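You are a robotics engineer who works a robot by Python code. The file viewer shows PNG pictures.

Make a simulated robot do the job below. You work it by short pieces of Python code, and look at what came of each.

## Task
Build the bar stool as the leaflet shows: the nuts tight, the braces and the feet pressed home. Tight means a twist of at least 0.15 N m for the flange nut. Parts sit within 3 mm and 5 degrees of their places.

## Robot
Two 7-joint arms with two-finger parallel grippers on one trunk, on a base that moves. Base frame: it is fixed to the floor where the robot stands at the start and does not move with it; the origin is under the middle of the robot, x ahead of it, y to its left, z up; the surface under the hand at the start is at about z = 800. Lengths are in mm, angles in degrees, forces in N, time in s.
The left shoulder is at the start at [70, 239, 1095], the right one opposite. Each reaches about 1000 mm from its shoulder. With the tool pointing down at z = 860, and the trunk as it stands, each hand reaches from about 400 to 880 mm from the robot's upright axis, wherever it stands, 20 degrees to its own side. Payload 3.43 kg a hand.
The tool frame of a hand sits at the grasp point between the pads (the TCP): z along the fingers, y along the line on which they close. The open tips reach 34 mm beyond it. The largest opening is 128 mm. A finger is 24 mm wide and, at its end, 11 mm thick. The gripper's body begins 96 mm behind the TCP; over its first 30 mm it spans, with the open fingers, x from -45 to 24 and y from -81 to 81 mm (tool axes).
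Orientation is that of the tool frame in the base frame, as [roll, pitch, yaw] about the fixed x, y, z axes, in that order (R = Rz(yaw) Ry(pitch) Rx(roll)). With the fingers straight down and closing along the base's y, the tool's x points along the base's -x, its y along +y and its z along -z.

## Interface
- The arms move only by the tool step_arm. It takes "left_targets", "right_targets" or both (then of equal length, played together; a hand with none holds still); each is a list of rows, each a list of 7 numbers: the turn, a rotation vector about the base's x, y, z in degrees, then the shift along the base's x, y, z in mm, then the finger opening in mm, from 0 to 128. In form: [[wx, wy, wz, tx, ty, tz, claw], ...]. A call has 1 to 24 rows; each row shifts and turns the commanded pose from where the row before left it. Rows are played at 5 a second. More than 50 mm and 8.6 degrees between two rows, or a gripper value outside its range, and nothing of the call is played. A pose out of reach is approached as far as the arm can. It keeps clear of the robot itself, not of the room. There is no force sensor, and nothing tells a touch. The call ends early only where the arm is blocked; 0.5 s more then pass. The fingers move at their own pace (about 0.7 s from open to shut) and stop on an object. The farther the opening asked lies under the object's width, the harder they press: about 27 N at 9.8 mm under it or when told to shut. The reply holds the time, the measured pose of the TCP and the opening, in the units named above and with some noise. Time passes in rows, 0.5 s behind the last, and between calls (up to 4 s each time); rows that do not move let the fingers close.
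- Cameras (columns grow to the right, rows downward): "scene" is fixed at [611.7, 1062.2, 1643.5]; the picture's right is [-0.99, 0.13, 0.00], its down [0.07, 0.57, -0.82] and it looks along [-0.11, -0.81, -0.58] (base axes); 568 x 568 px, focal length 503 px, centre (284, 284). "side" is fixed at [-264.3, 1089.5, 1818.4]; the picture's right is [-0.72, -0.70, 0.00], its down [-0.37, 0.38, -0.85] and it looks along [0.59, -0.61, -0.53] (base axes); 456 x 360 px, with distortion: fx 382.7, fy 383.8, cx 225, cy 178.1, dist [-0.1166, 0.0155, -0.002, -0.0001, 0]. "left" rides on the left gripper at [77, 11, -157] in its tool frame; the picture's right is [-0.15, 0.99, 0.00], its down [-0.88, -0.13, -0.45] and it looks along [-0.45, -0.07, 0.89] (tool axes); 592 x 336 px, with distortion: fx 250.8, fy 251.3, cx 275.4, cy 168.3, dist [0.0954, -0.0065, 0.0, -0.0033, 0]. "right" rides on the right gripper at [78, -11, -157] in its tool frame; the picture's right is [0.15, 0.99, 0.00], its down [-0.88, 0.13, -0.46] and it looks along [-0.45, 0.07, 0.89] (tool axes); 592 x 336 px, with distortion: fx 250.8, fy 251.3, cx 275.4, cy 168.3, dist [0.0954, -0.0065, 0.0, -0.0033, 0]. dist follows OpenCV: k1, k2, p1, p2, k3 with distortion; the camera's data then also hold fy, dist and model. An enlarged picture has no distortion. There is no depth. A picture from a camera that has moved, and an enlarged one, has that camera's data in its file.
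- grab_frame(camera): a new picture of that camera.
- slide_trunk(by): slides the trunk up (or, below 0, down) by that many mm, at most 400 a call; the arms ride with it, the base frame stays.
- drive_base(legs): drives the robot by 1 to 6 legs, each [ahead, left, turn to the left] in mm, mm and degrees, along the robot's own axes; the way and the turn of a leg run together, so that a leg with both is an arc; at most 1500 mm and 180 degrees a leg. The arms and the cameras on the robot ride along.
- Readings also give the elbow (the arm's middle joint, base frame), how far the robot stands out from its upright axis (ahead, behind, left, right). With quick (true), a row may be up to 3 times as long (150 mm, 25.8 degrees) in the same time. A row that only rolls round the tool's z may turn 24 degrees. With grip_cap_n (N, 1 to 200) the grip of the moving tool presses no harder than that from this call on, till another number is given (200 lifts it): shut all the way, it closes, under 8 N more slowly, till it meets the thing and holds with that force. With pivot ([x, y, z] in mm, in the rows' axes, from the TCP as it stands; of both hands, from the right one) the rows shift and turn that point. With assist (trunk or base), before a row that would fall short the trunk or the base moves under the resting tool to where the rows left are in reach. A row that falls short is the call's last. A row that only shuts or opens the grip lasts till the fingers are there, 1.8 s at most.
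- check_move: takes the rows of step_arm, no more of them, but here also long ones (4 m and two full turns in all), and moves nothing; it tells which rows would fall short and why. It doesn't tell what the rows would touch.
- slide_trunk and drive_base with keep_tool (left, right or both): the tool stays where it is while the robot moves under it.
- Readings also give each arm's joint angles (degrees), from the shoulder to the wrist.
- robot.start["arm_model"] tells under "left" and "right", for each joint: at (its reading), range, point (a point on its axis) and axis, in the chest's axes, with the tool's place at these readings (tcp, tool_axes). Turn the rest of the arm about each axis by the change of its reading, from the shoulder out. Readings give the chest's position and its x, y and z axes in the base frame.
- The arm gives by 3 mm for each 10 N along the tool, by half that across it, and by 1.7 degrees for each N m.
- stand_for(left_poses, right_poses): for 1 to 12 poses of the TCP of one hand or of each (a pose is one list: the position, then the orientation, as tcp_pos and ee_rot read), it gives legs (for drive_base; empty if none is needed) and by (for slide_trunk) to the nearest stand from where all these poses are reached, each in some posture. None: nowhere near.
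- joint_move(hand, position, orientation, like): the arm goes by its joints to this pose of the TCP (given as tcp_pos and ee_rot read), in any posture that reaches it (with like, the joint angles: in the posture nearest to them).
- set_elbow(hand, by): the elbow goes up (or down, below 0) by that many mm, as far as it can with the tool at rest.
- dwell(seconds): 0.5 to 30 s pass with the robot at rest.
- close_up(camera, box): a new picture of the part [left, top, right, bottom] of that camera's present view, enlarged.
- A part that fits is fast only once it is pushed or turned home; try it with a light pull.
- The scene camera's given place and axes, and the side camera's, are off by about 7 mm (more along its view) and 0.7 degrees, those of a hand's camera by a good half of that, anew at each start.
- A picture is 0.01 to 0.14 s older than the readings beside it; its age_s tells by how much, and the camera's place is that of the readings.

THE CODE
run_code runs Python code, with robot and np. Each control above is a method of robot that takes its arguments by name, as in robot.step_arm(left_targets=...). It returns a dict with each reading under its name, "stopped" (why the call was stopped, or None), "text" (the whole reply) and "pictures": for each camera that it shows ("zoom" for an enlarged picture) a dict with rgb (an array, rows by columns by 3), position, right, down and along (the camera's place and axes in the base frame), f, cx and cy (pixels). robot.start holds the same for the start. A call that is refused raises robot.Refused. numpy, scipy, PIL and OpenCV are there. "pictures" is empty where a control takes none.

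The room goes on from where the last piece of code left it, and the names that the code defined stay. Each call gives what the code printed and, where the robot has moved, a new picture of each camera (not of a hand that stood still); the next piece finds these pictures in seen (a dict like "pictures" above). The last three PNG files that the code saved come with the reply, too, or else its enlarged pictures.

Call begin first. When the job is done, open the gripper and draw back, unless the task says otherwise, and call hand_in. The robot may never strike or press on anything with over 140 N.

Request:
begin()

```text
The code runs in /workdir/runs/start0.
clock: 0.0
left_tcp_pos: [420.3, 445.1, 1099.6]
left_ee_rot: [-179.9, -0.1, 179.9]
left_opening: 128.2
left_joint angles: [-6.9, 117.7, 26.3, 115.6, -57.5, 93.1, -145.3]
left_elbow: [124.2, 611.7, 1302.7]
right_tcp_pos: [362.0, 20.6, 1142.3]
right_ee_rot: [180.0, -0.1, -180.0]
right_opening: 128.0
right_joint angles: [127.1, 14.6, -81.4, 113.6, -50.1, 90.7, -77.9]
right_elbow: [402.1, -314.3, 1353.4]
trunk travel left (down, up): [-575.0, 365.0]
robot x, y, heading: [-0.5, 1.8, 0.4]
stands out: [489.0, 299.0, 701.0, 380.0]
chest position: [4.2, 1.2, 1095.1]
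chest axes: [[1.0, 0.0, -0.0029], [0.0, 1.0, -0.0017], [0.0029, 0.0017, 1.0]]
at 0 s; pictures: scene, right, left, side
```

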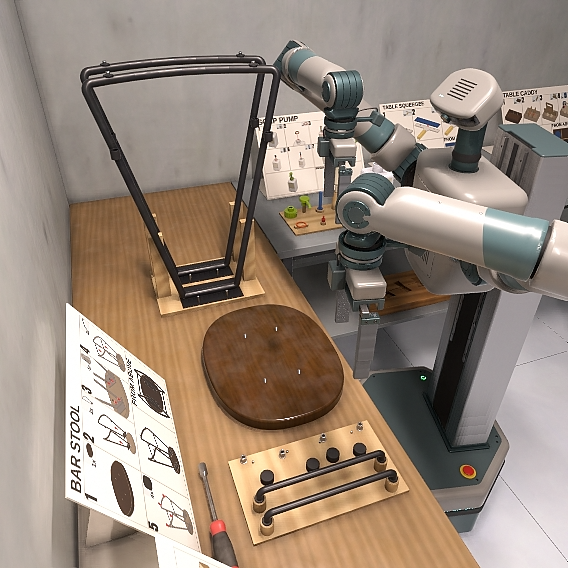

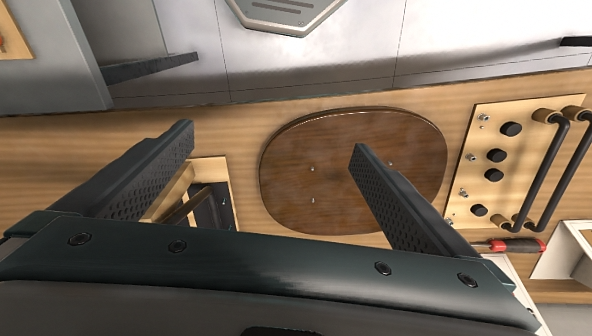

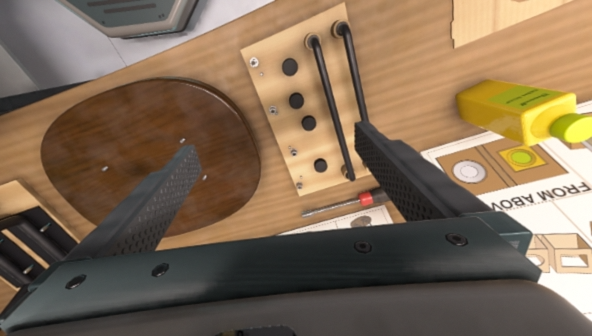

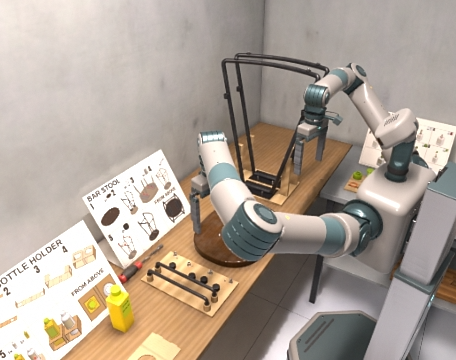

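```python
import numpy as np, cv2
from PIL import Image
print(robot.start.keys())
print(robot.start['arm_model'])
r=robot.close_up(camera='side',box=[75,140,200,290])
print(r['text'])
Image.fromarray(r['pictures']['zoom']['rgb']).save('a.png')
r=robot.close_up(camera='scene',box=[50,290,230,560])
Image.fromarray(r['pictures']['zoom']['rgb']).save('b.png')
print(r['pictures']['zoom']['rgb'].shape)
r=robot.close_up(camera='scene',box=[210,400,420,560])
Image.fromarray(r['pictures']['zoom']['rgb']).save('c.png')
```

```text
dict_keys(['stopped', 'text', 'clock', 'left_tcp_pos', 'left_ee_rot', 'left_opening', 'left_joint angles', 'left_elbow', 'right_tcp_pos', 'right_ee_rot', 'right_opening', 'right_joint angles', 'right_elbow', 'trunk travel left (down, up)', 'robot x, y, heading', 'stands out', 'chest position', 'chest axes', 'pictures', 'arm_model'])
{'left': {'at': [-6.86, 117.69, 26.31, 115.6, -57.49, 93.1, -145.29], 'range': [[-66.0, 170.0], [-23.0, 147.0], [-147.0, 147.0], [2.0, 144.0], [-164.0, 164.0], [-115.0, 115.0], [-172.0, 172.0]], 'point': [[66.9, 161.4, 0.8], [66.9, 237.6, 0.9], [73.8, 351.3, 60.5], [120.6, 609.9, 208.6], [223.8, 571.8, 232.4], [411.7, 441.6, 245.4], [412.0, 441.8, 190.4]], 'axis': [[0.0, -1.0, -0.0017], [0.9932, 0.0002, -0.1167], [-0.0542, -0.8847, -0.4631], [0.3476, 0.418, -0.8393], [-0.8207, 0.5685, -0.0568], [0.5691, 0.8222, 0.0048], [-0.0049, -0.0024, 1.0]], 'slides': [False, False, False, False, False, False, False], 'tcp': [412.9, 442.2, 9.4], 'tool_axes': [[-1.0, -0.0004, -0.0049], [-0.0004, 1.0, 0.0024], [0.0049, 0.0024, -1.0]]}, 'right': {'at': [127.14, 14.57, -81.38, 113.6, -50.06, 90.73, -77.86], 'range': [[-66.0, 170.0], [-23.0, 147.0], [-147.0, 147.0], [2.0, 144.0], [-164.0, 164.0], [-115.0, 115.0], [-172.0, 172.0]], 'point': [[66.9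, -165.1, 0.3], [66.9, -241.3, 0.1], [165.8, -273.7, 75.5], [400.1, -318.3, 260.1], [401.9, -208.0, 282.7], [353.8, 15.7, 286.0], [354.1, 15.9, 231.0]], 'axis': [[0.0, -1.0, -0.0017], [0.6061, 0.0013, -0.7954], [0.7698, -0.2526, 0.5862], [-0.6293, -0.1464, 0.7633], [-0.2102, 0.9776, 0.0142], [-0.9777, -0.2101, -0.0052], [0.0047, 0.0025, -1.0]], 'slides': [False, False, False, False, False, False, False], 'tcp': [354.9, 16.3, 50.0], 'tool_axes': [[-1.0, 0.0002, -0.0047], [0.0002, 1.0, 0.0025], [0.0047, 0.0025, -1.0]]}}
2.34 times; it has an f, cx and cy of its own
(568, 568, 3)
at 0 s; pictures: a.png, b.png, c.png
```

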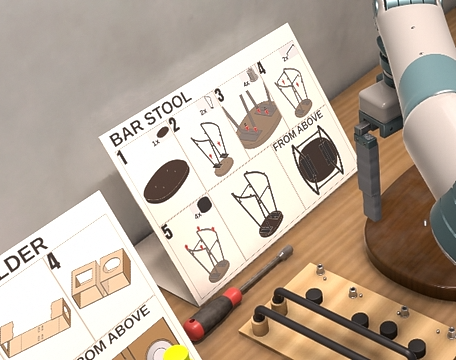

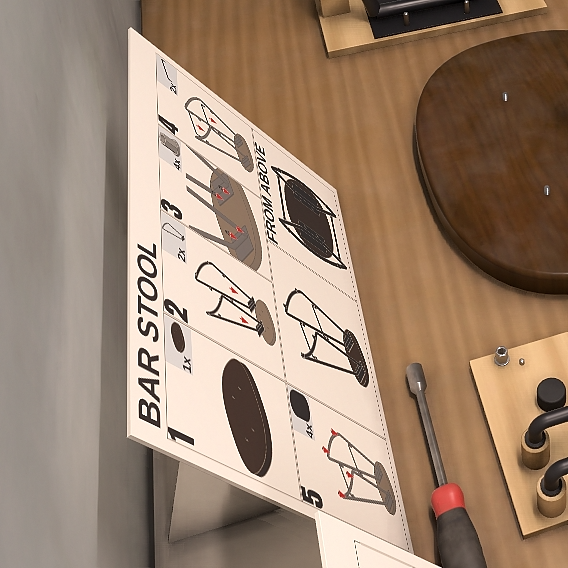

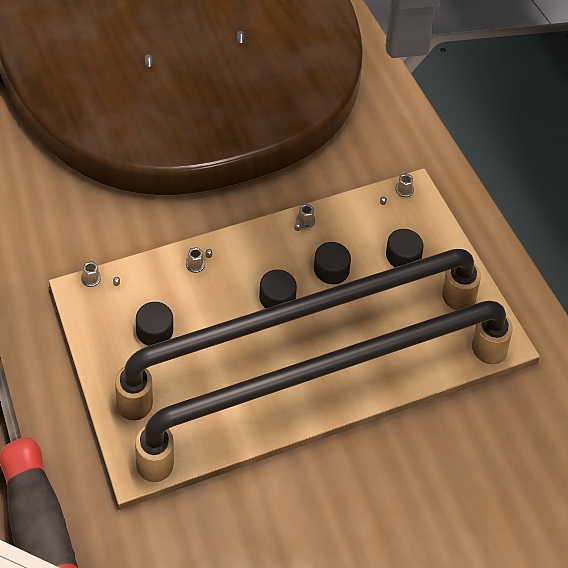

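```python
def zoom(cam,box,name=None,scale=1):
    r=robot.close_up(camera=cam,box=[int(b) for b in box])
    p=r['pictures']['zoom']
    if name:
        im=Image.fromarray(p['rgb'])
        if scale!=1: im=im.resize((int(im.width*scale),int(im.height*scale)),Image.LANCZOS)
        im.save(name)
    return p
p=zoom('side',[118,150,194,210],'a.png',2)
print({k:v for k,v in p.items() if k!='rgb'})
p=zoom('side',[100,190,196,266],'b.png',2)
p=zoom('scene',[60,30,300,330],'c.png',1.6)
print({k:v for k,v in robot.start['pictures']['left'].items() if k!='rgb'})
```

```text
{'position': array([-264.3, 1089.5, 1818.4]), 'right': array([-0.7179, -0.6962,  0.    ]), 'down': array([-0.369 ,  0.3805, -0.8479]), 'along': array([ 0.5903, -0.6087, -0.5301]), 'f': 2263.5, 'cx': 639.3, 'cy': 167.9, 'age_s': 0.112}
{'position': array([ 342.8,  456.3, 1256.8]), 'right': array([ 0.1464,  0.9892, -0.0016]), 'down': array([ 0.8804, -0.1297,  0.4562]), 'along': array([ 0.451 , -0.0682, -0.8899]), 'f': 250.8, 'cx': 275.4, 'cy': 168.3, 'fy': 251.3, 'dist': array([ 0.0954, -0.0065,  0.    , -0.0033,  0.    ]), 'model': 'radial', 'age_s': 0.128}
at 0 s; pictures: a.png, b.png, c.png
```

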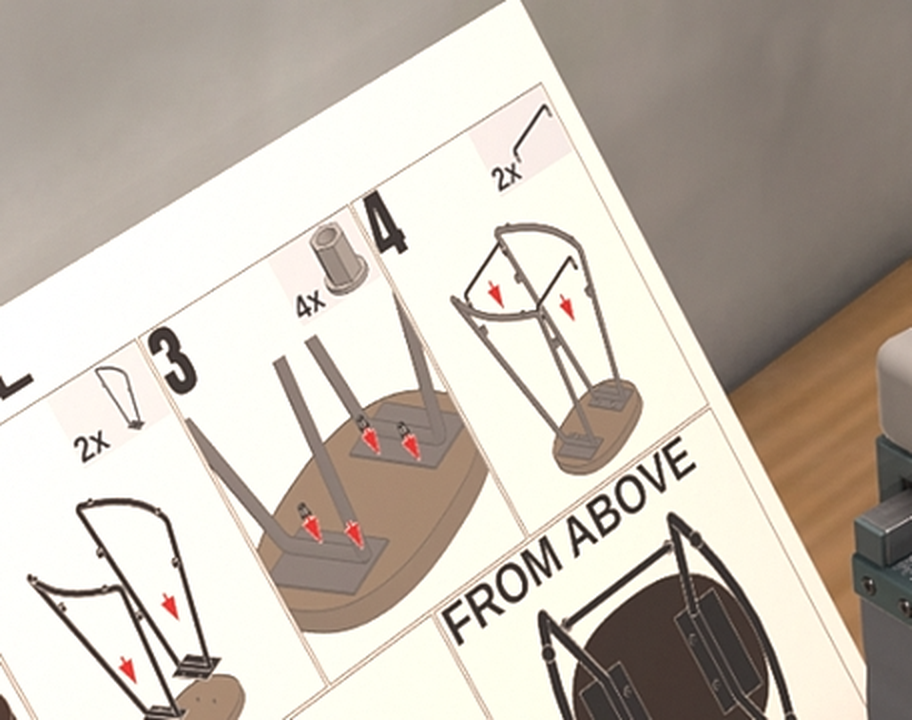

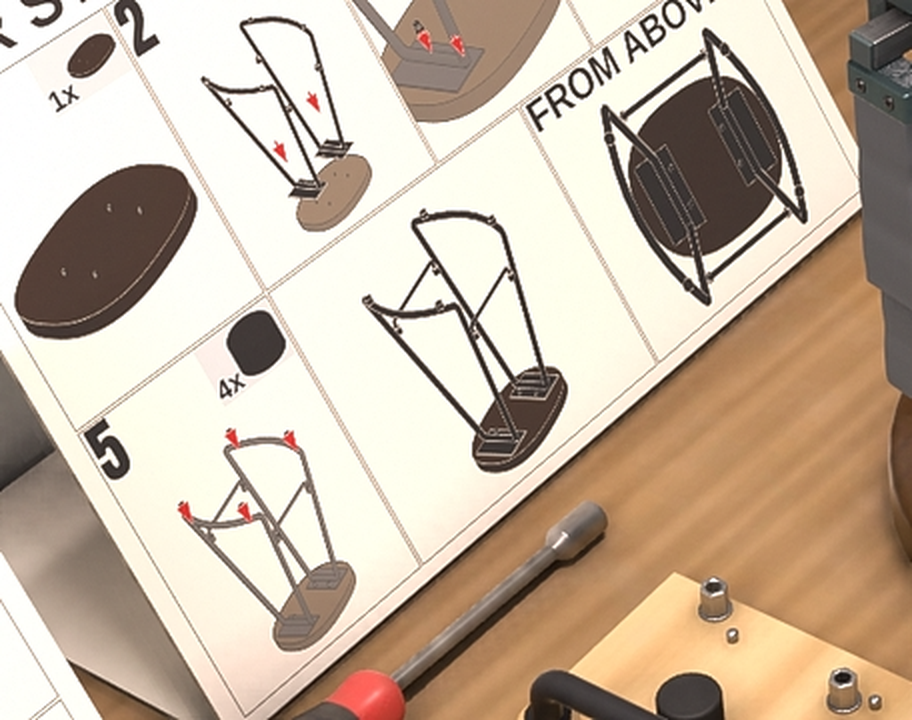

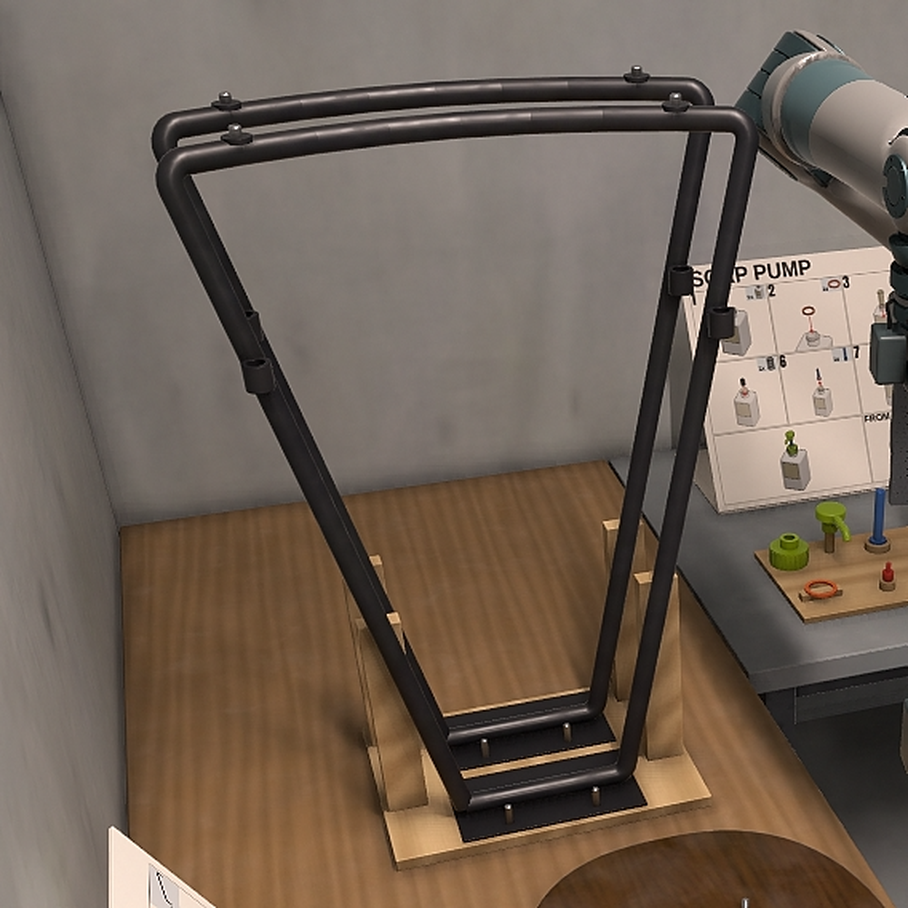

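```python
import time
from scipy.spatial.transform import Rotation as Rot
from scipy.optimize import least_squares
np.set_printoptions(precision=2,suppress=True,linewidth=160)
def camR(p): return np.array([p['right'],p['down'],p['along']],float)
def Kd(p):
    K=np.array([[p['f'],0,p['cx']],[0,p.get('fy',p['f']),p['cy']],[0,0,1.]])
    d=np.array(p.get('dist',np.zeros(5)),float)
    return K,d
def ray(p,uv):
    K,d=Kd(p)
    n=cv2.undistortPointsIter(np.array(uv,float).reshape(1,1,2),K,d,None,None,(3,50,1e-9)).ravel()
    v=camR(p).T@np.array([n[0],n[1],1.]); return np.array(p['position'],float),v/np.linalg.norm(v)
def proj(p,X):
    K,d=Kd(p); X=np.atleast_2d(np.array(X,float))
    c=(X-p['position'])@camR(p).T
    return cv2.projectPoints(c,np.zeros(3),np.zeros(3),K,d)[0].reshape(-1,2)
def onz(p,uv,z):
    o,v=ray(p,uv); return o+v*(z-o[2])/v[2]
def tri(obs):
    A=np.zeros((3,3));b=np.zeros(3);rs=[]
    for p,uv in obs:
        o,v=ray(p,uv);M=np.eye(3)-np.outer(v,v);A+=M;b+=M@o;rs.append((o,M))
    X=np.linalg.solve(A,b)
    return X,np.array([np.linalg.norm(M@(X-o)) for o,M in rs])
P={}
P['s1']=zoom('side',[205,40,345,160],'a.png',2)
P['s2']=zoom('side',[225,140,315,215],'b.png',2)
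P['c1']=zoom('scene',[140,230,280,330],'c.png',1.6)
```

```text
at 0 s; pictures: a.png, b.png, c.png
```

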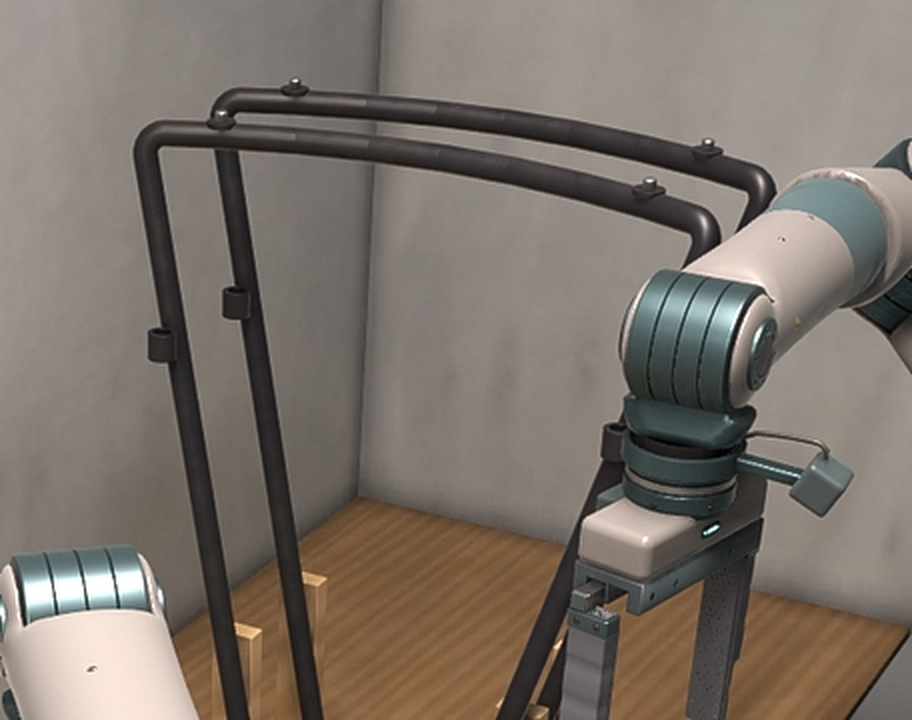

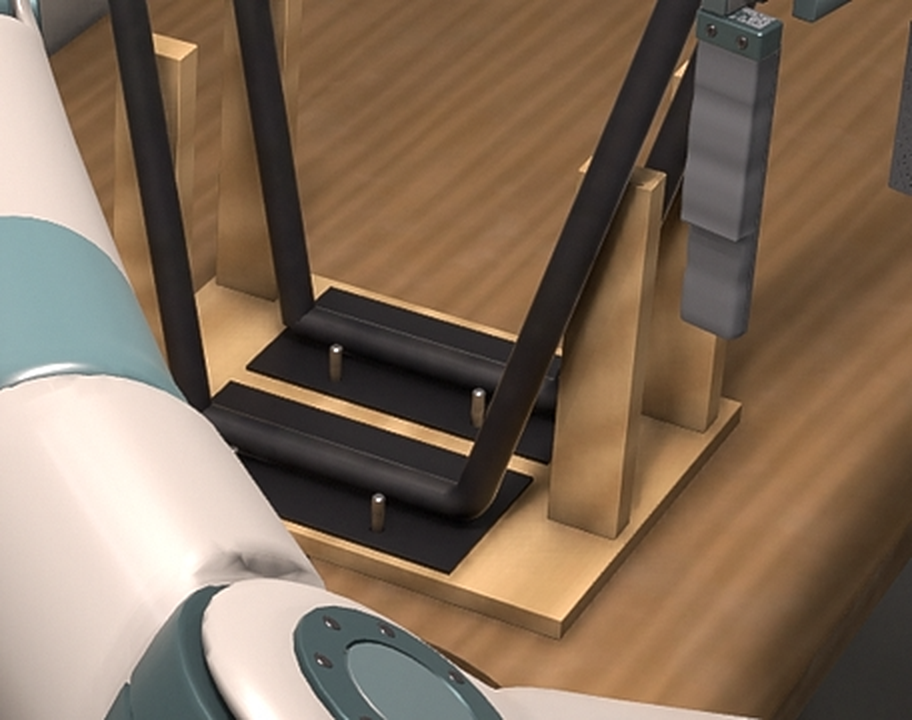

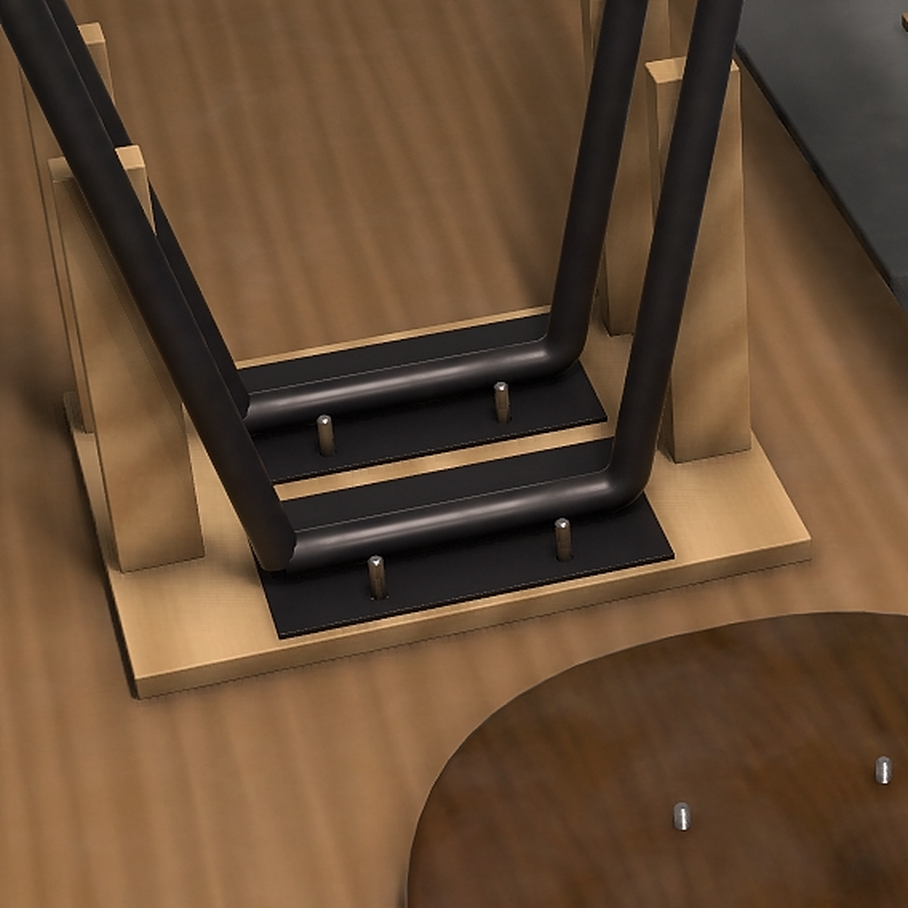

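```python
P['c0']=p
def us(uv,s): return (np.array(uv,float)+.5)/s-.5
def T(*obs):
    X,e=tri([(P[k],us(uv,s)) for k,uv,s in obs]); return X,e
for n,a,b in [('pegA far',(235,128),(221,115)),('pegA near',(676,97),(649,181)),('pegB far',(225,96),(295,82)),('pegB near',(637,70),(708,142)),('sockA far',(257,365),(161,333)),('sockB near',(681,270),(615,428))]:
    print(n,T(('c0',a,1.6),('s1',b,2)))
for n,a,b in [('pinA near',(562,522),(378,497)),('pinB far',(324,419),(336,348)),('pinB near',(501,386),(478,392)),('plateA corner',(674,555),(451,571)),('base corner',(811,540),(561,622))]:
    print(n,T(('c1',a,1.6),('s2',b,2)))
S=robot.start['pictures']
for a,b in [((245,337),(312,200)),((276,329),(312,169))]:
    print('stud',tri([(S['scene'],a),(S['right'],b)]))
for a,b in [((265,380),(205,178)),((299,372),(182,141)),((276,329),(105,168))]:
    print('stud',tri([(S['scene'],a),(S['left'],b)]))
for a,b in [((243,459),(299,185)),((282,453),(293,152)),((323,437),(273,110)),((360,425),(254,62))]:
    print('nut',tri([(S['scene'],a),(S['left'],b)]))
for n,a in [('leaflet top far',(67,303)),('top near',(66,497))]:
    pass
print(tri([(S['scene'],(67,303)),(S['side'],(161,149))]),tri([(S['scene'],(66,497)),(S['side'],(82,197))]))
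print('table edge',[onz(S['scene'],uv,800) for uv in [(232,181),(478,568),(70,204),(80,560)]])
print('driver',onz(S['scene'],(203,464),808),onz(S['scene'],(218,525),812))
```

```text
pegA far (array([ 838.25, -115.08, 1395.64]), array([3.52, 3.52]))
pegA near (array([ 521.78, -184.54, 1395.29]), array([5.11, 5.11]))
pegB far (array([ 861.86, -223.02, 1395.82]), array([3.71, 3.71]))
pegB near (array([ 545.22, -292.45, 1395.1 ]), array([5.36, 5.36]))
sockA far (array([ 843.84,  -58.47, 1245.48]), array([4.29, 4.29]))
sockB near (array([ 519.11, -172.83, 1248.22]), array([13.74, 13.74]))
pinA near (array([623.68, -69.18, 833.32]), array([3.61, 3.61]))
pinB far (array([ 725.14, -159.25,  833.89]), array([3.29, 3.29]))
pinB near (array([ 646.98, -176.28,  833.77]), array([3.58, 3.58]))
plateA corner (array([577.35, -68.58, 812.49]), array([4.1, 4.1]))
base corner (array([517.71, -76.03, 809.14]), array([3.94, 3.94]))
stud (array([585.77, 135.02, 832.49]), array([0.16, 0.16]))
stud (array([508.24, 118.22, 835.34]), array([0.15, 0.15]))
stud (array([553.04, 291.63, 842.5 ]), array([0.82, 0.82]))
stud (array([476.26, 272.45, 838.79]), array([2.1, 2.1]))
stud (array([508.83, 123.64, 840.21]), array([0.27, 0.27]))
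nut (array([612.62, 464.63, 813.57]), array([0.08, 0.08]))
nut (array([537.16, 461.07, 814.1 ]), array([0.25, 0.25]))
nut (array([451.7 , 435.46, 815.49]), array([0.43, 0.43]))
nut (array([371.84, 417.25, 817.05]), array([0.7, 0.7]))
(array([ 921.9 ,  255.36, 1066.8 ]), array([4.4, 4.4])) (array([ 833.49,  670.64, 1071.01]), array([4.45, 4.45]))
table edge [array([ 573.17, -868.61,  800.  ]), array([249.52, 708.3 , 800.  ]), array([1184.1 , -737.14,  800.  ]), array([889.16, 611.86, 800.  ])]
driver [689.12 461.72 808.  ] [663.31 588.6  812.  ]
at 0 s; pictures: none, as the robot has not moved
```

```python
P['l1']=zoom('left',[235,30,345,130],'a.png',1.5)
P['l2']=zoom('left',[270,120,390,230],'b.png',1.5)
P['c2']=zoom('scene',[220,415,320,515],'c.png',1.6)
print(P['l1']['rgb'].shape,P['l1']['f'])
```

```text
(335, 592, 3) 869.6
at 0 s; pictures: a.png, b.png, c.png
```

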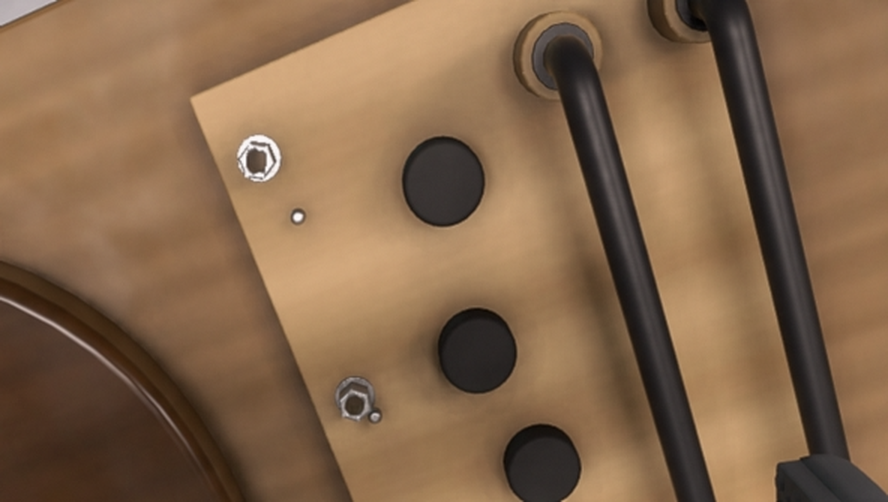

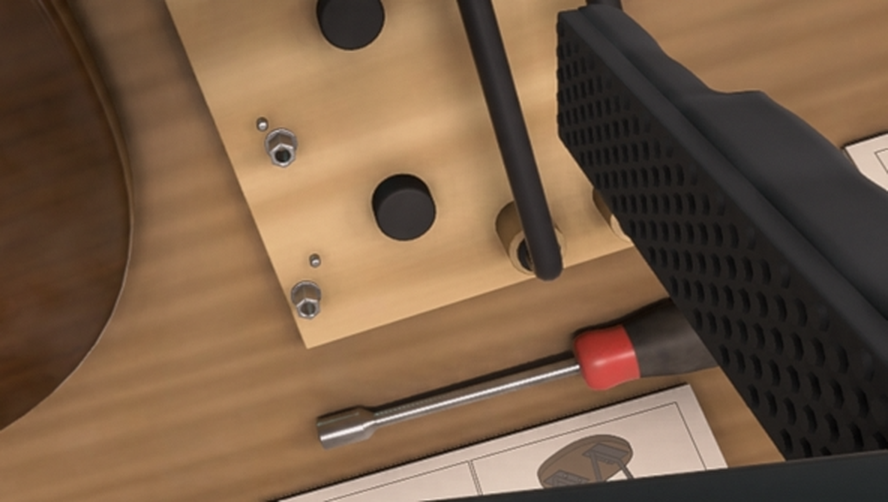

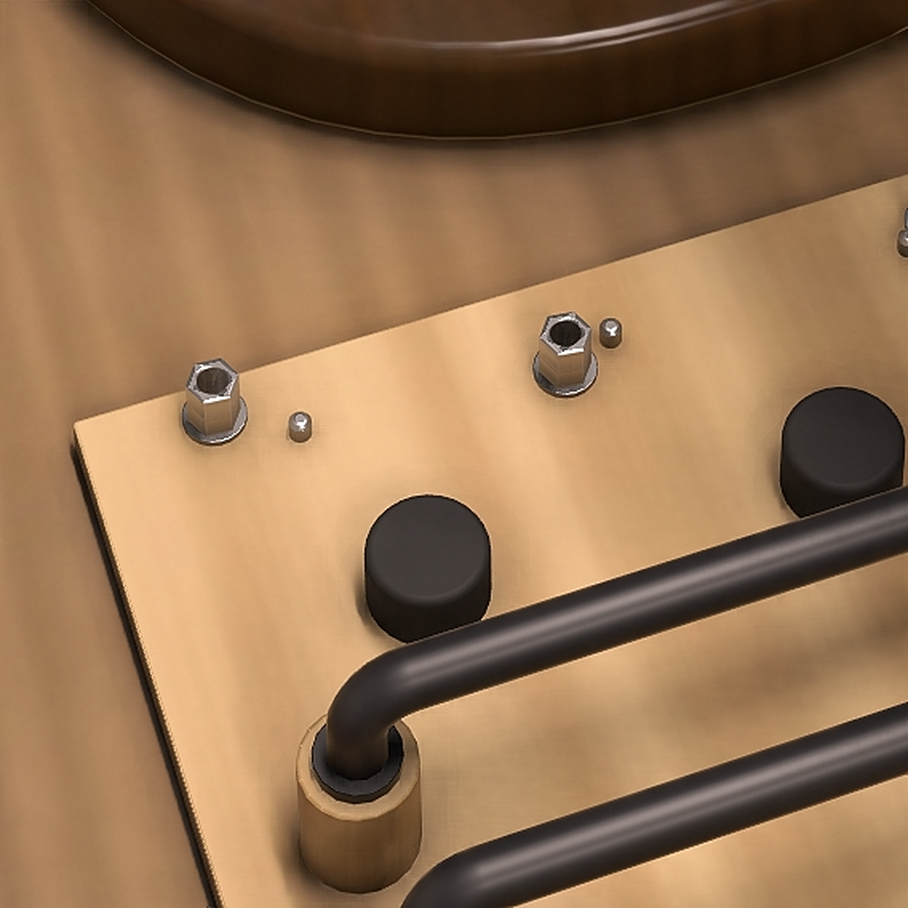

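```python
def RR(rpy): return Rot.from_euler('xyz',rpy,degrees=True).as_matrix()
def rpy(R): return Rot.from_matrix(R).as_euler('xyz',degrees=True)
def rv(v): return Rot.from_rotvec(np.radians(v)).as_matrix()
def rvec(R): return np.degrees(Rot.from_matrix(R).as_rotvec())
def Rz(a): return rv([0,0,a])
def Rx(a): return rv([a,0,0])
def Ry(a): return rv([0,a,0])
DOWN=np.diag([-1.,1,-1])
r=robot.grab_frame(camera='left'); print(r.keys()); print(r['text'])
L=[]
for i in range(6):
    r=robot.dwell(seconds=0.5); L.append(r['left_tcp_pos']+r['left_ee_rot'] if isinstance(r['left_tcp_pos'],list) else np.r_[r['left_tcp_pos'],r['left_ee_rot']])
    g=robot.grab_frame(camera='left')['pictures']['left']
    print(np.array(L[-1]),r['robot x, y, heading'],g['position'],np.array(g['along'])*100)
print(r['text'])
```

```text
dict_keys(['stopped', 'text', 'taken', 'pictures'])
taken
[ 420.4  445.5 1099.4 -179.9   -0.2  179.9] [-0.5, 1.8, 0.4] [ 343.   456.8 1256.7] [ 45.03  -6.9  -89.02]
[ 420.4  445.4 1099.4 -179.9   -0.2  179.9] [-0.5, 1.8, 0.4] [ 343.   456.7 1256.6] [ 45.02  -6.91 -89.03]
[ 420.4  445.4 1099.4 -179.9   -0.2  179.9] [-0.5, 1.8, 0.4] [ 343.   456.7 1256.6] [ 45.01  -6.91 -89.03]
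[ 420.4  445.4 1099.4 -179.9   -0.2  179.9] [-0.5, 1.8, 0.4] [ 343.   456.7 1256.7] [ 45.02  -6.9  -89.03]
[ 420.4  445.4 1099.4 -179.9   -0.2  179.9] [-0.5, 1.8, 0.4] [ 343.   456.7 1256.7] [ 45.02  -6.9  -89.03]
[ 420.4  445.4 1099.4 -179.9   -0.2  179.9] [-0.5, 1.8, 0.4] [ 343.   456.7 1256.7] [ 45.02  -6.9  -89.03]
clock: 3.1
left_tcp_pos: [420.4, 445.4, 1099.4]
left_ee_rot: [-179.9, -0.2, 179.9]
left_opening: 128.2
left_joint angles: [-6.9, 117.7, 26.3, 115.5, -57.5, 93.1, -145.4]
left_elbow: [124.2, 611.7, 1302.7]
right_tcp_pos: [362.1, 20.8, 1142.6]
right_ee_rot: [-179.9, -0.1, -180.0]
right_opening: 128.0
right_joint angles: [127.1, 14.5, -81.4, 113.5, -50.0, 90.8, -77.9]
right_elbow: [403.5, -316.1, 1354.8]
trunk travel left (down, up): [-575.0, 365.0]
robot x, y, heading: [-0.5, 1.8, 0.4]
stands out: [489.0, 299.0, 701.0, 379.0]
chest position: [4.2, 1.2, 1095.1]
chest axes: [[1.0, 0.0, -0.0029], [0.0, 1.0, -0.0017], [0.0029, 0.0017, 1.0]]
at 3 s; pictures: scene, side
```

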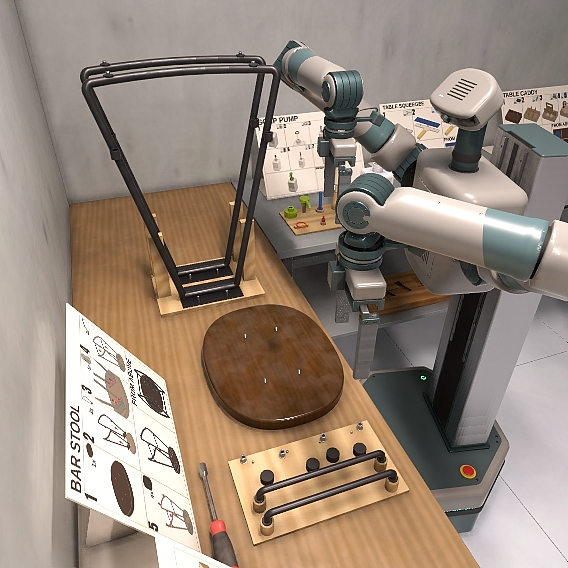

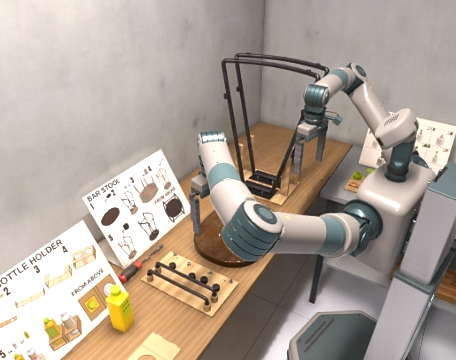

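```python
ST={'r':r}
AM=robot.start['arm_model']
def upd(r):
    if 'left_tcp_pos' in r: ST['r']=r
    return r
def pose(h):
    r=ST['r']; return np.array(r[h+'_tcp_pos'],float),RR(r[h+'_ee_rot'])
def joints(h): return np.array(ST['r'][h+'_joint angles'],float)
def chest():
    r=ST['r']; return np.array(r['chest position'],float),np.array(r['chest axes'],float).T
def fk(h,q,ch=None):
    m=AM[h]; R=np.eye(3); t=np.zeros(3); pts=[]; axs=[]
    for i in range(7):
        p=np.array(m['point'][i]); a=np.array(m['axis'][i]); a=a/np.linalg.norm(a)
        pts.append(R@p+t); axs.append(R@a)
        Ri=rv(a*(q[i]-m['at'][i])); t=t+R@(p-Ri@p); R=R@Ri
    tp=R@np.array(m['tcp'])+t; TR=R@np.array(m['tool_axes']).T
    c,C=ch if ch is not None else chest()
    return C@tp+c, C@TR, np.array(pts)@C.T+c, np.array(axs)@C.T
for h in ('left','right'):
    a=fk(h,joints(h)); print(a[0],pose(h)[0],rvec(a[1]@pose(h)[1].T),a[2][3])
CMD={h:list(pose(h))+[128.] for h in ('left','right')}
def sync(h): CMD[h][0],CMD[h][1]=pose(h)
def mkrows(h,wps,step=40,astep=7.5):
    p0,R0,o0=CMD[h]; rows=[]
    for p,R,o in wps:
        p=p0 if p is None else np.array(p,float); R=R0 if R is None else R; o=o0 if o is None else o
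        w=rvec(R@R0.T); d=p-p0
        n=max(1,int(np.ceil(max(np.linalg.norm(d)/step,np.linalg.norm(w)/astep)-1e-6)))
        rows+=[[*(w/n),*(d/n),float(o)] for _ in range(n)]
        p0,R0,o0=p,R,o
    return [[float(x) for x in r_] for r_ in rows],(p0,R0,o0)
def show(h):
    p,R=pose(h); r=ST['r']
    print(h,'pos',p,'err',p-CMD[h][0],'roterr',rvec(R@CMD[h][1].T),'open',r[h+'_opening'],'q',joints(h),'elb',np.array(r[h+'_elbow']),'chestz',r['chest position'][2])
def play(h,rows,end,quiet=False,**kw):
    for i in range(0,len(rows),24):
        r=upd(robot.step_arm(**{h+'_targets':rows[i:i+24]},**kw))
        if r['stopped']:
            print('STOPPED',r['stopped']); CMD[h][2]=rows[min(i+23,len(rows)-1)][6]; sync(h); show(h); raise RuntimeError('stopped')
    CMD[h]=[np.array(end[0]),np.array(end[1]),end[2]]
    if not quiet: show(h)
    return r
def go(h,p=None,R=None,o=None,step=40,astep=7.5,quiet=False,hold=0,**kw):
    rows,end=mkrows(h,[(p,R,o)],step,astep); rows+=[[0,0,0,0,0,0,float(end[2])]]*hold
    return play(h,rows,end,quiet,**kw)
def path(h,wps,step=40,astep=7.5,quiet=False,**kw):
    rows,end=mkrows(h,wps,step,astep); return play(h,rows,end,quiet,**kw)
def rel(h,d,**kw): return go(h,CMD[h][0]+np.array(d,float),**kw)
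def chk(h,wps):
    rows,end=mkrows(h,wps,1000,170); r=robot.check_move(**{h+'_targets':rows}); print(r['text']); return r
def shot(h,key,box=None,name=None,scale=1):
    if box is None:
        p=robot.grab_frame(camera=h)['pictures'][h]
    else: p=zoom(h,box)
    p=dict(p); p['cam']=h
    if h in('left','right'): p['tp'],p['tR']=pose(h); p['q']=joints(h)
    P[key]=p
    if name:
        im=Image.fromarray(p['rgb'])
        if scale!=1: im=im.resize((int(im.width*scale),int(im.height*scale)),Image.LANCZOS)
        im.save(name)
    return p
chk('left',[([500,300,1000],Rz(12)@DOWN,None)])
go('left',[500,300,1000],Rz(12)@DOWN)
go('left',[520,230,930])
shot('left','L0',None,'a.png',2)
```

```text
[ 417.54  443.78 1102.61] [ 420.4  445.4 1099.4] [ 0.12 -0.31  0.1 ] [ 125.56  611.42 1302.34]
[ 359.3    17.81 1143.93] [ 362.1   20.8 1142.6] [ 0.07 -0.1  -0.  ] [ 405.32 -316.14 1354.4 ]
every row is in reach
left pos [ 499.1  300.5 1001.5] err [-0.9  0.5  1.5] roterr [ 0.12 -0.08  0.1 ] open 128.2 q [ -32.5  136.7   35.2  118.9  -58.5   67.2 -118.4] elb [ 267.5  516.7 1355.6] chestz 1094.7
left pos [518.1 229.3 932.6] err [-1.9 -0.7  2.6] roterr [ 0.12 -0.08  0.  ] open 128.2 q [ -47.3  142.7   44.2  119.1  -66.7   61.9 -105.6] elb [ 345.8  477.4 1317.2] chestz 1094.3
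at 7 s; pictures: scene, left, side, a.png
```

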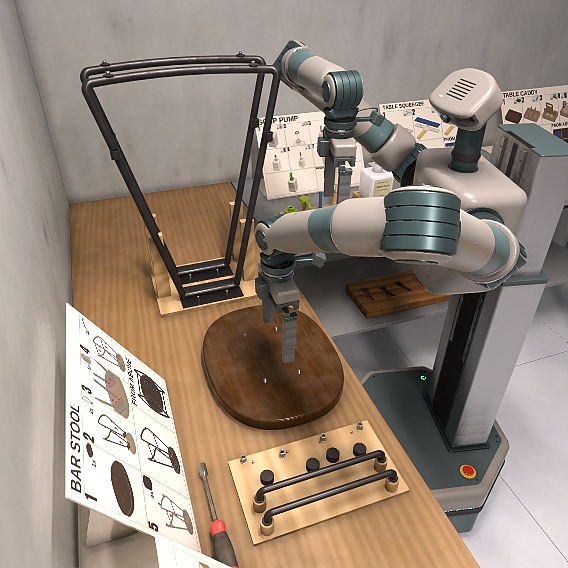

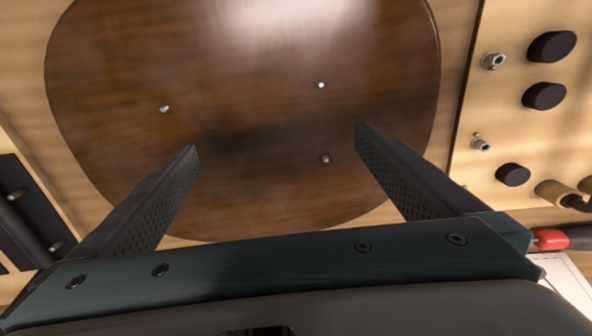

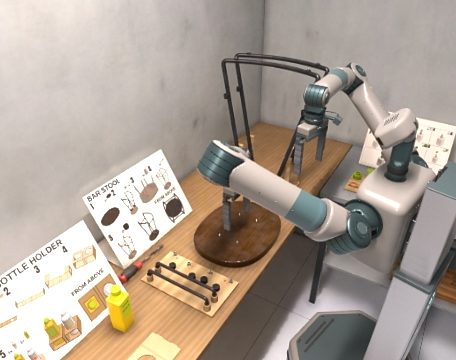

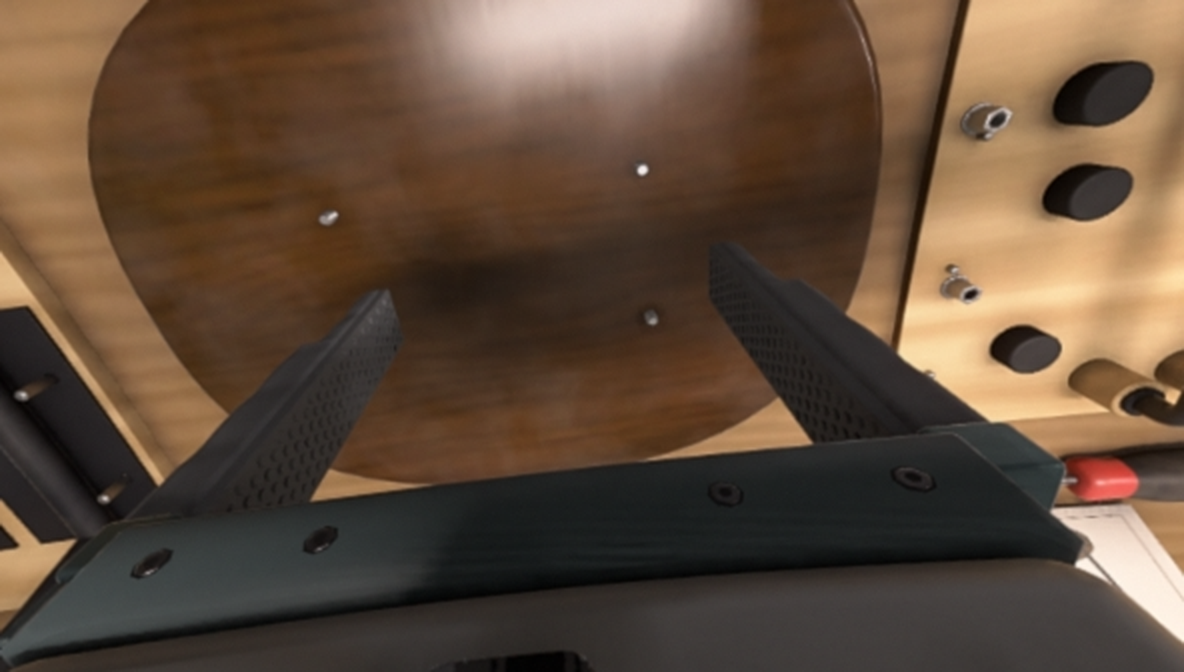

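```python
upd(robot.dwell(seconds=1)); show('left')
go('left'); go('left')
rel('left',[1,0,0]); rel('left',[1,0,0]); rel('left',[0,0,-1]); rel('left',[-1,0,0]); rel('left',[-1,0,0])
upd(robot.dwell(seconds=1)); show('left')
shot('left','t',[115,80,213,136],'a.png',1.5)
shot('left','t',[275,130,373,186],'b.png',1.5)
shot('left','t',[0,170,98,260],'c.png',1.5)
```

```text
left pos [518.2 229.4 932.7] err [-1.8 -0.6  2.7] roterr [ 0.12 -0.08  0.  ] open 128.2 q [ -47.3  142.7   44.2  119.1  -66.7   61.9 -105.7] elb [ 346.3  481.9 1318.1] chestz 1094.3
left pos [518.2 229.4 932.6] err [-1.8 -0.6  2.6] roterr [ 0.12 -0.08  0.  ] open 128.2 q [ -47.3  142.7   44.2  119.1  -66.7   61.9 -105.7] elb [ 346.3  481.9 1318.1] chestz 1094.3
left pos [518.2 229.4 932.7] err [-1.8 -0.6  2.7] roterr [ 0.12 -0.08  0.  ] open 128.2 q [ -47.3  142.7   44.2  119.1  -66.7   61.9 -105.7] elb [ 346.3  481.9 1318.1] chestz 1094.3
left pos [519.1 228.4 932.6] err [-1.9 -1.6  2.6] roterr [ 0.12 -0.08  0.  ] open 128.2 q [ -47.4  142.8   44.2  118.9  -66.6   62.  -105.8] elb [ 348.6  481.9 1315.3] chestz 1094.3
left pos [519.7 229.1 931.8] err [-2.3 -0.9  1.8] roterr [ 0.12 -0.08  0.  ] open 128.2 q [ -47.4  142.8   44.2  118.8  -66.6   62.  -105.8] elb [ 347.1  480.5 1316.5] chestz 1094.3
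left pos [521.2 228.6 929.7] err [-0.8 -1.4  0.7] roterr [ 0.12 -0.08  0.1 ] open 128.2 q [ -47.5  142.9   44.2  118.8  -66.7   61.9 -105.8] elb [ 348.6  480.2 1318.6] chestz 1094.3
left pos [520.4 229.7 930.6] err [-0.6 -0.3  1.6] roterr [ 0.12 -0.08  0.  ] open 128.2 q [ -47.5  142.8   44.1  119.   -66.8   61.8 -105.6] elb [ 345.7  479.2 1318.1] chestz 1094.3
left pos [517.5 228.1 930.3] err [-2.5 -1.9  1.3] roterr [ 0.12 -0.08  0.  ] open 128.2 q [ -47.4  142.8   44.1  119.2  -66.8   61.7 -105.5] elb [ 350.7  479.9 1318.8] chestz 1094.3
left pos [517.5 228.1 930.3] err [-2.5 -1.9  1.3] roterr [ 0.12 -0.08  0.  ] open 128.2 q [ -47.4  142.7   44.1  119.2  -66.8   61.7 -105.5] elb [ 350.7  479.9 1318.8] chestz 1094.3
at 12 s; pictures: scene, side, a.png, b.png, c.png
```

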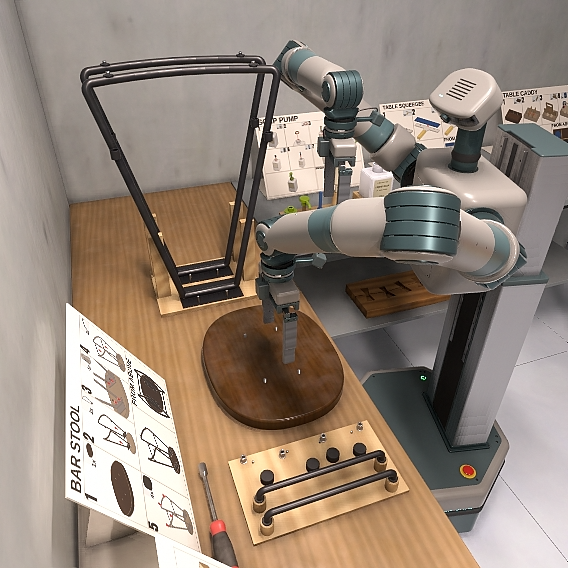

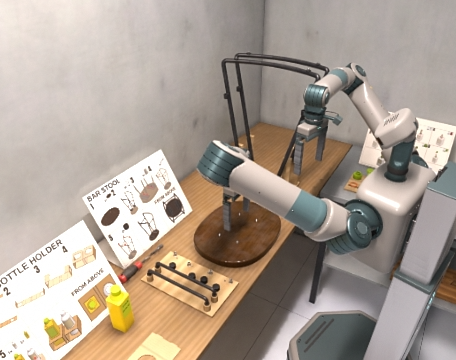

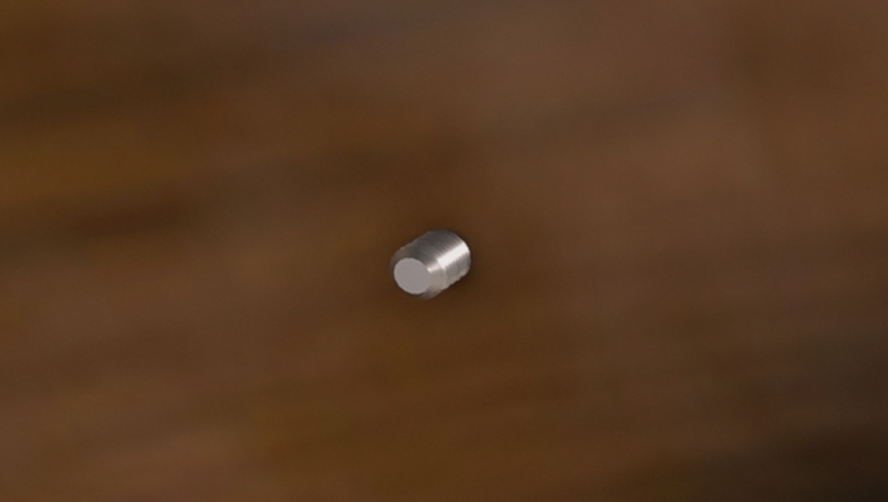

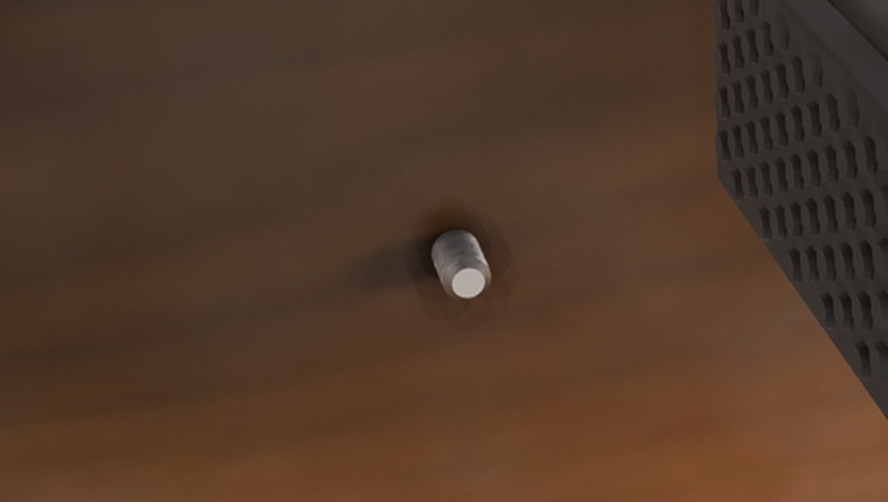

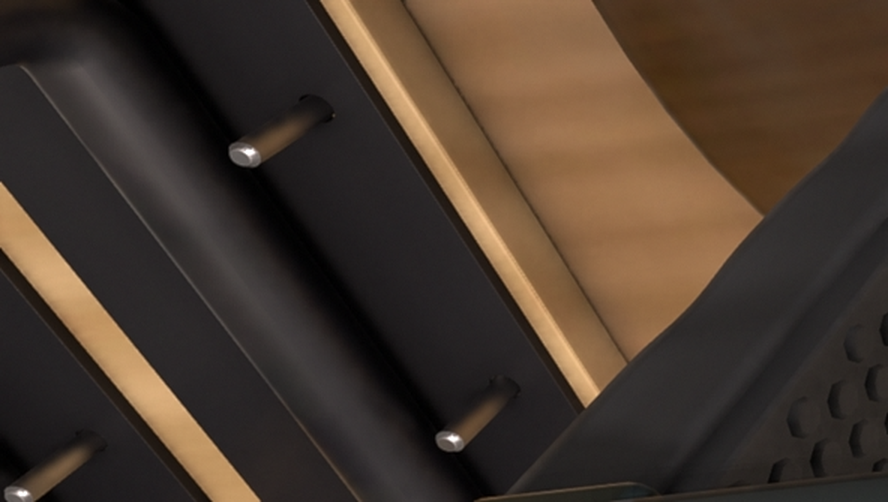

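```python
LOG={'left':[],'right':[]}
def disc(p,uv,rad,tol=10,search=None):
    # find a uniform disc near uv
    im=cv2.GaussianBlur(p['rgb'].astype(np.float32),(0,0),0.8)
    search=int(search or rad*1.5)
    k=max(2,int(rad*0.6)); ker=cv2.getStructuringElement(cv2.MORPH_ELLIPSE,(2*k+1,2*k+1)).astype(np.float32); ker/=ker.sum()
    m=cv2.filter2D(im,-1,ker); v=(cv2.filter2D(im*im,-1,ker)-m*m).sum(2)
    g=m.min(2)
    sc=g-3*np.sqrt(np.maximum(v,0))
    u0,v0=int(uv[0]),int(uv[1]); a,b=max(0,v0-search),max(0,u0-search)
    w=sc[a:v0+search+1,b:u0+search+1]; iy,ix=np.unravel_index(np.argmax(w),w.shape); iy+=a; ix+=b
    col=m[iy,ix]; mask=(np.abs(im-col).max(2)<tol).astype(np.uint8)
    mask=cv2.morphologyEx(mask,cv2.MORPH_OPEN,cv2.getStructuringElement(cv2.MORPH_ELLIPSE,(2*k-1,2*k-1)))
    n,lab=cv2.connectedComponents(mask); 
    if lab[iy,ix]==0: return np.array([ix,iy],float),0
    ys,xs=np.nonzero(lab==lab[iy,ix]); return np.array([xs.mean(),ys.mean()]),np.sqrt(len(xs)/np.pi)
for d in [[0,0,0],[1,0,0],[1,0,0],[0,1,0],[0,1,0],[-1,0,0],[-1,0,0],[0,-1,0],[0,-1,0],[0.3,0,0],[0.3,0,0],[-.6,0,0]]:
    rel('left',d,quiet=True)
    p=shot('left','t',[275,130,373,186])
    c,rad=disc(p,(312,188),10,search=40)
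    q=dict(p); q['position']=p['position']-p['tp']+CMD['left'][0]
    print(d,c,round(rad,1),'reading-based',onz(p,c,838),'cmd-based',onz(q,c,838),p['tp']-CMD['left'][0])
```

```text
[0, 0, 0] [311.81 188.38] 9.3 reading-based [556.22 288.54 838.  ] cmd-based [558.11 290.11 838.  ] [-2.5 -1.9  1.3]
[1, 0, 0] [311.82 187.86] 9.1 reading-based [557.39 286.95 838.  ] cmd-based [557.78 287.93 838.  ] [-1.5 -1.6  2.4]
[1, 0, 0] [310.2  179.44] 9.3 reading-based [555.97 288.05 838.  ] cmd-based [556.21 288.31 838.  ] [-1.2 -0.8  2.1]
[0, 1, 0] [308.56 180.55] 9.4 reading-based [556.99 287.59 838.  ] cmd-based [557.73 287.88 838.  ] [-1.1 -0.5  0.8]
[0, 1, 0] [302.97 180.74] 9.2 reading-based [556.61 287.32 838.  ] cmd-based [557.89 287.25 838.  ] [-1.6 -0.1  0.7]
[-1, 0, 0] [299.2  184.44] 9.3 reading-based [557.31 287.18 838.  ] cmd-based [558.7  286.06 838.  ] [-2.   0.8  1.3]
[-1, 0, 0] [298.13 186.67] 9.4 reading-based [557.7  287.15 838.  ] cmd-based [558.09 285.93 838.  ] [-1.   0.9  1.3]
[0, -1, 0] [300.62 187.1 ] 9.3 reading-based [557.35 286.9  838.  ] cmd-based [557.31 286.   838.  ] [-0.7  0.5  1.6]
[0, -1, 0] [306.05 188.2 ] 9.2 reading-based [556.66 288.09 838.  ] cmd-based [556.64 286.73 838.  ] [-1.   0.8  2.2]
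[0.3, 0, 0] [308.09 187.44] 9.2 reading-based [556.51 288.37 838.  ] cmd-based [556.79 287.05 838.  ] [-1.4  0.7  2.4]
[0.3, 0, 0] [308.03 187.26] 9.2 reading-based [556.49 288.32 838.  ] cmd-based [556.98 287.   838.  ] [-1.6  0.7  2.4]
[-0.6, 0, 0] [308.03 187.06] 9.1 reading-based [556.55 288.41 838.  ] cmd-based [556.44 287.1  838.  ] [-1.   0.7  2.4]
at 17 s; pictures: scene, side, 065_zoom.png, 067_zoom.png, 069_zoom.png
```

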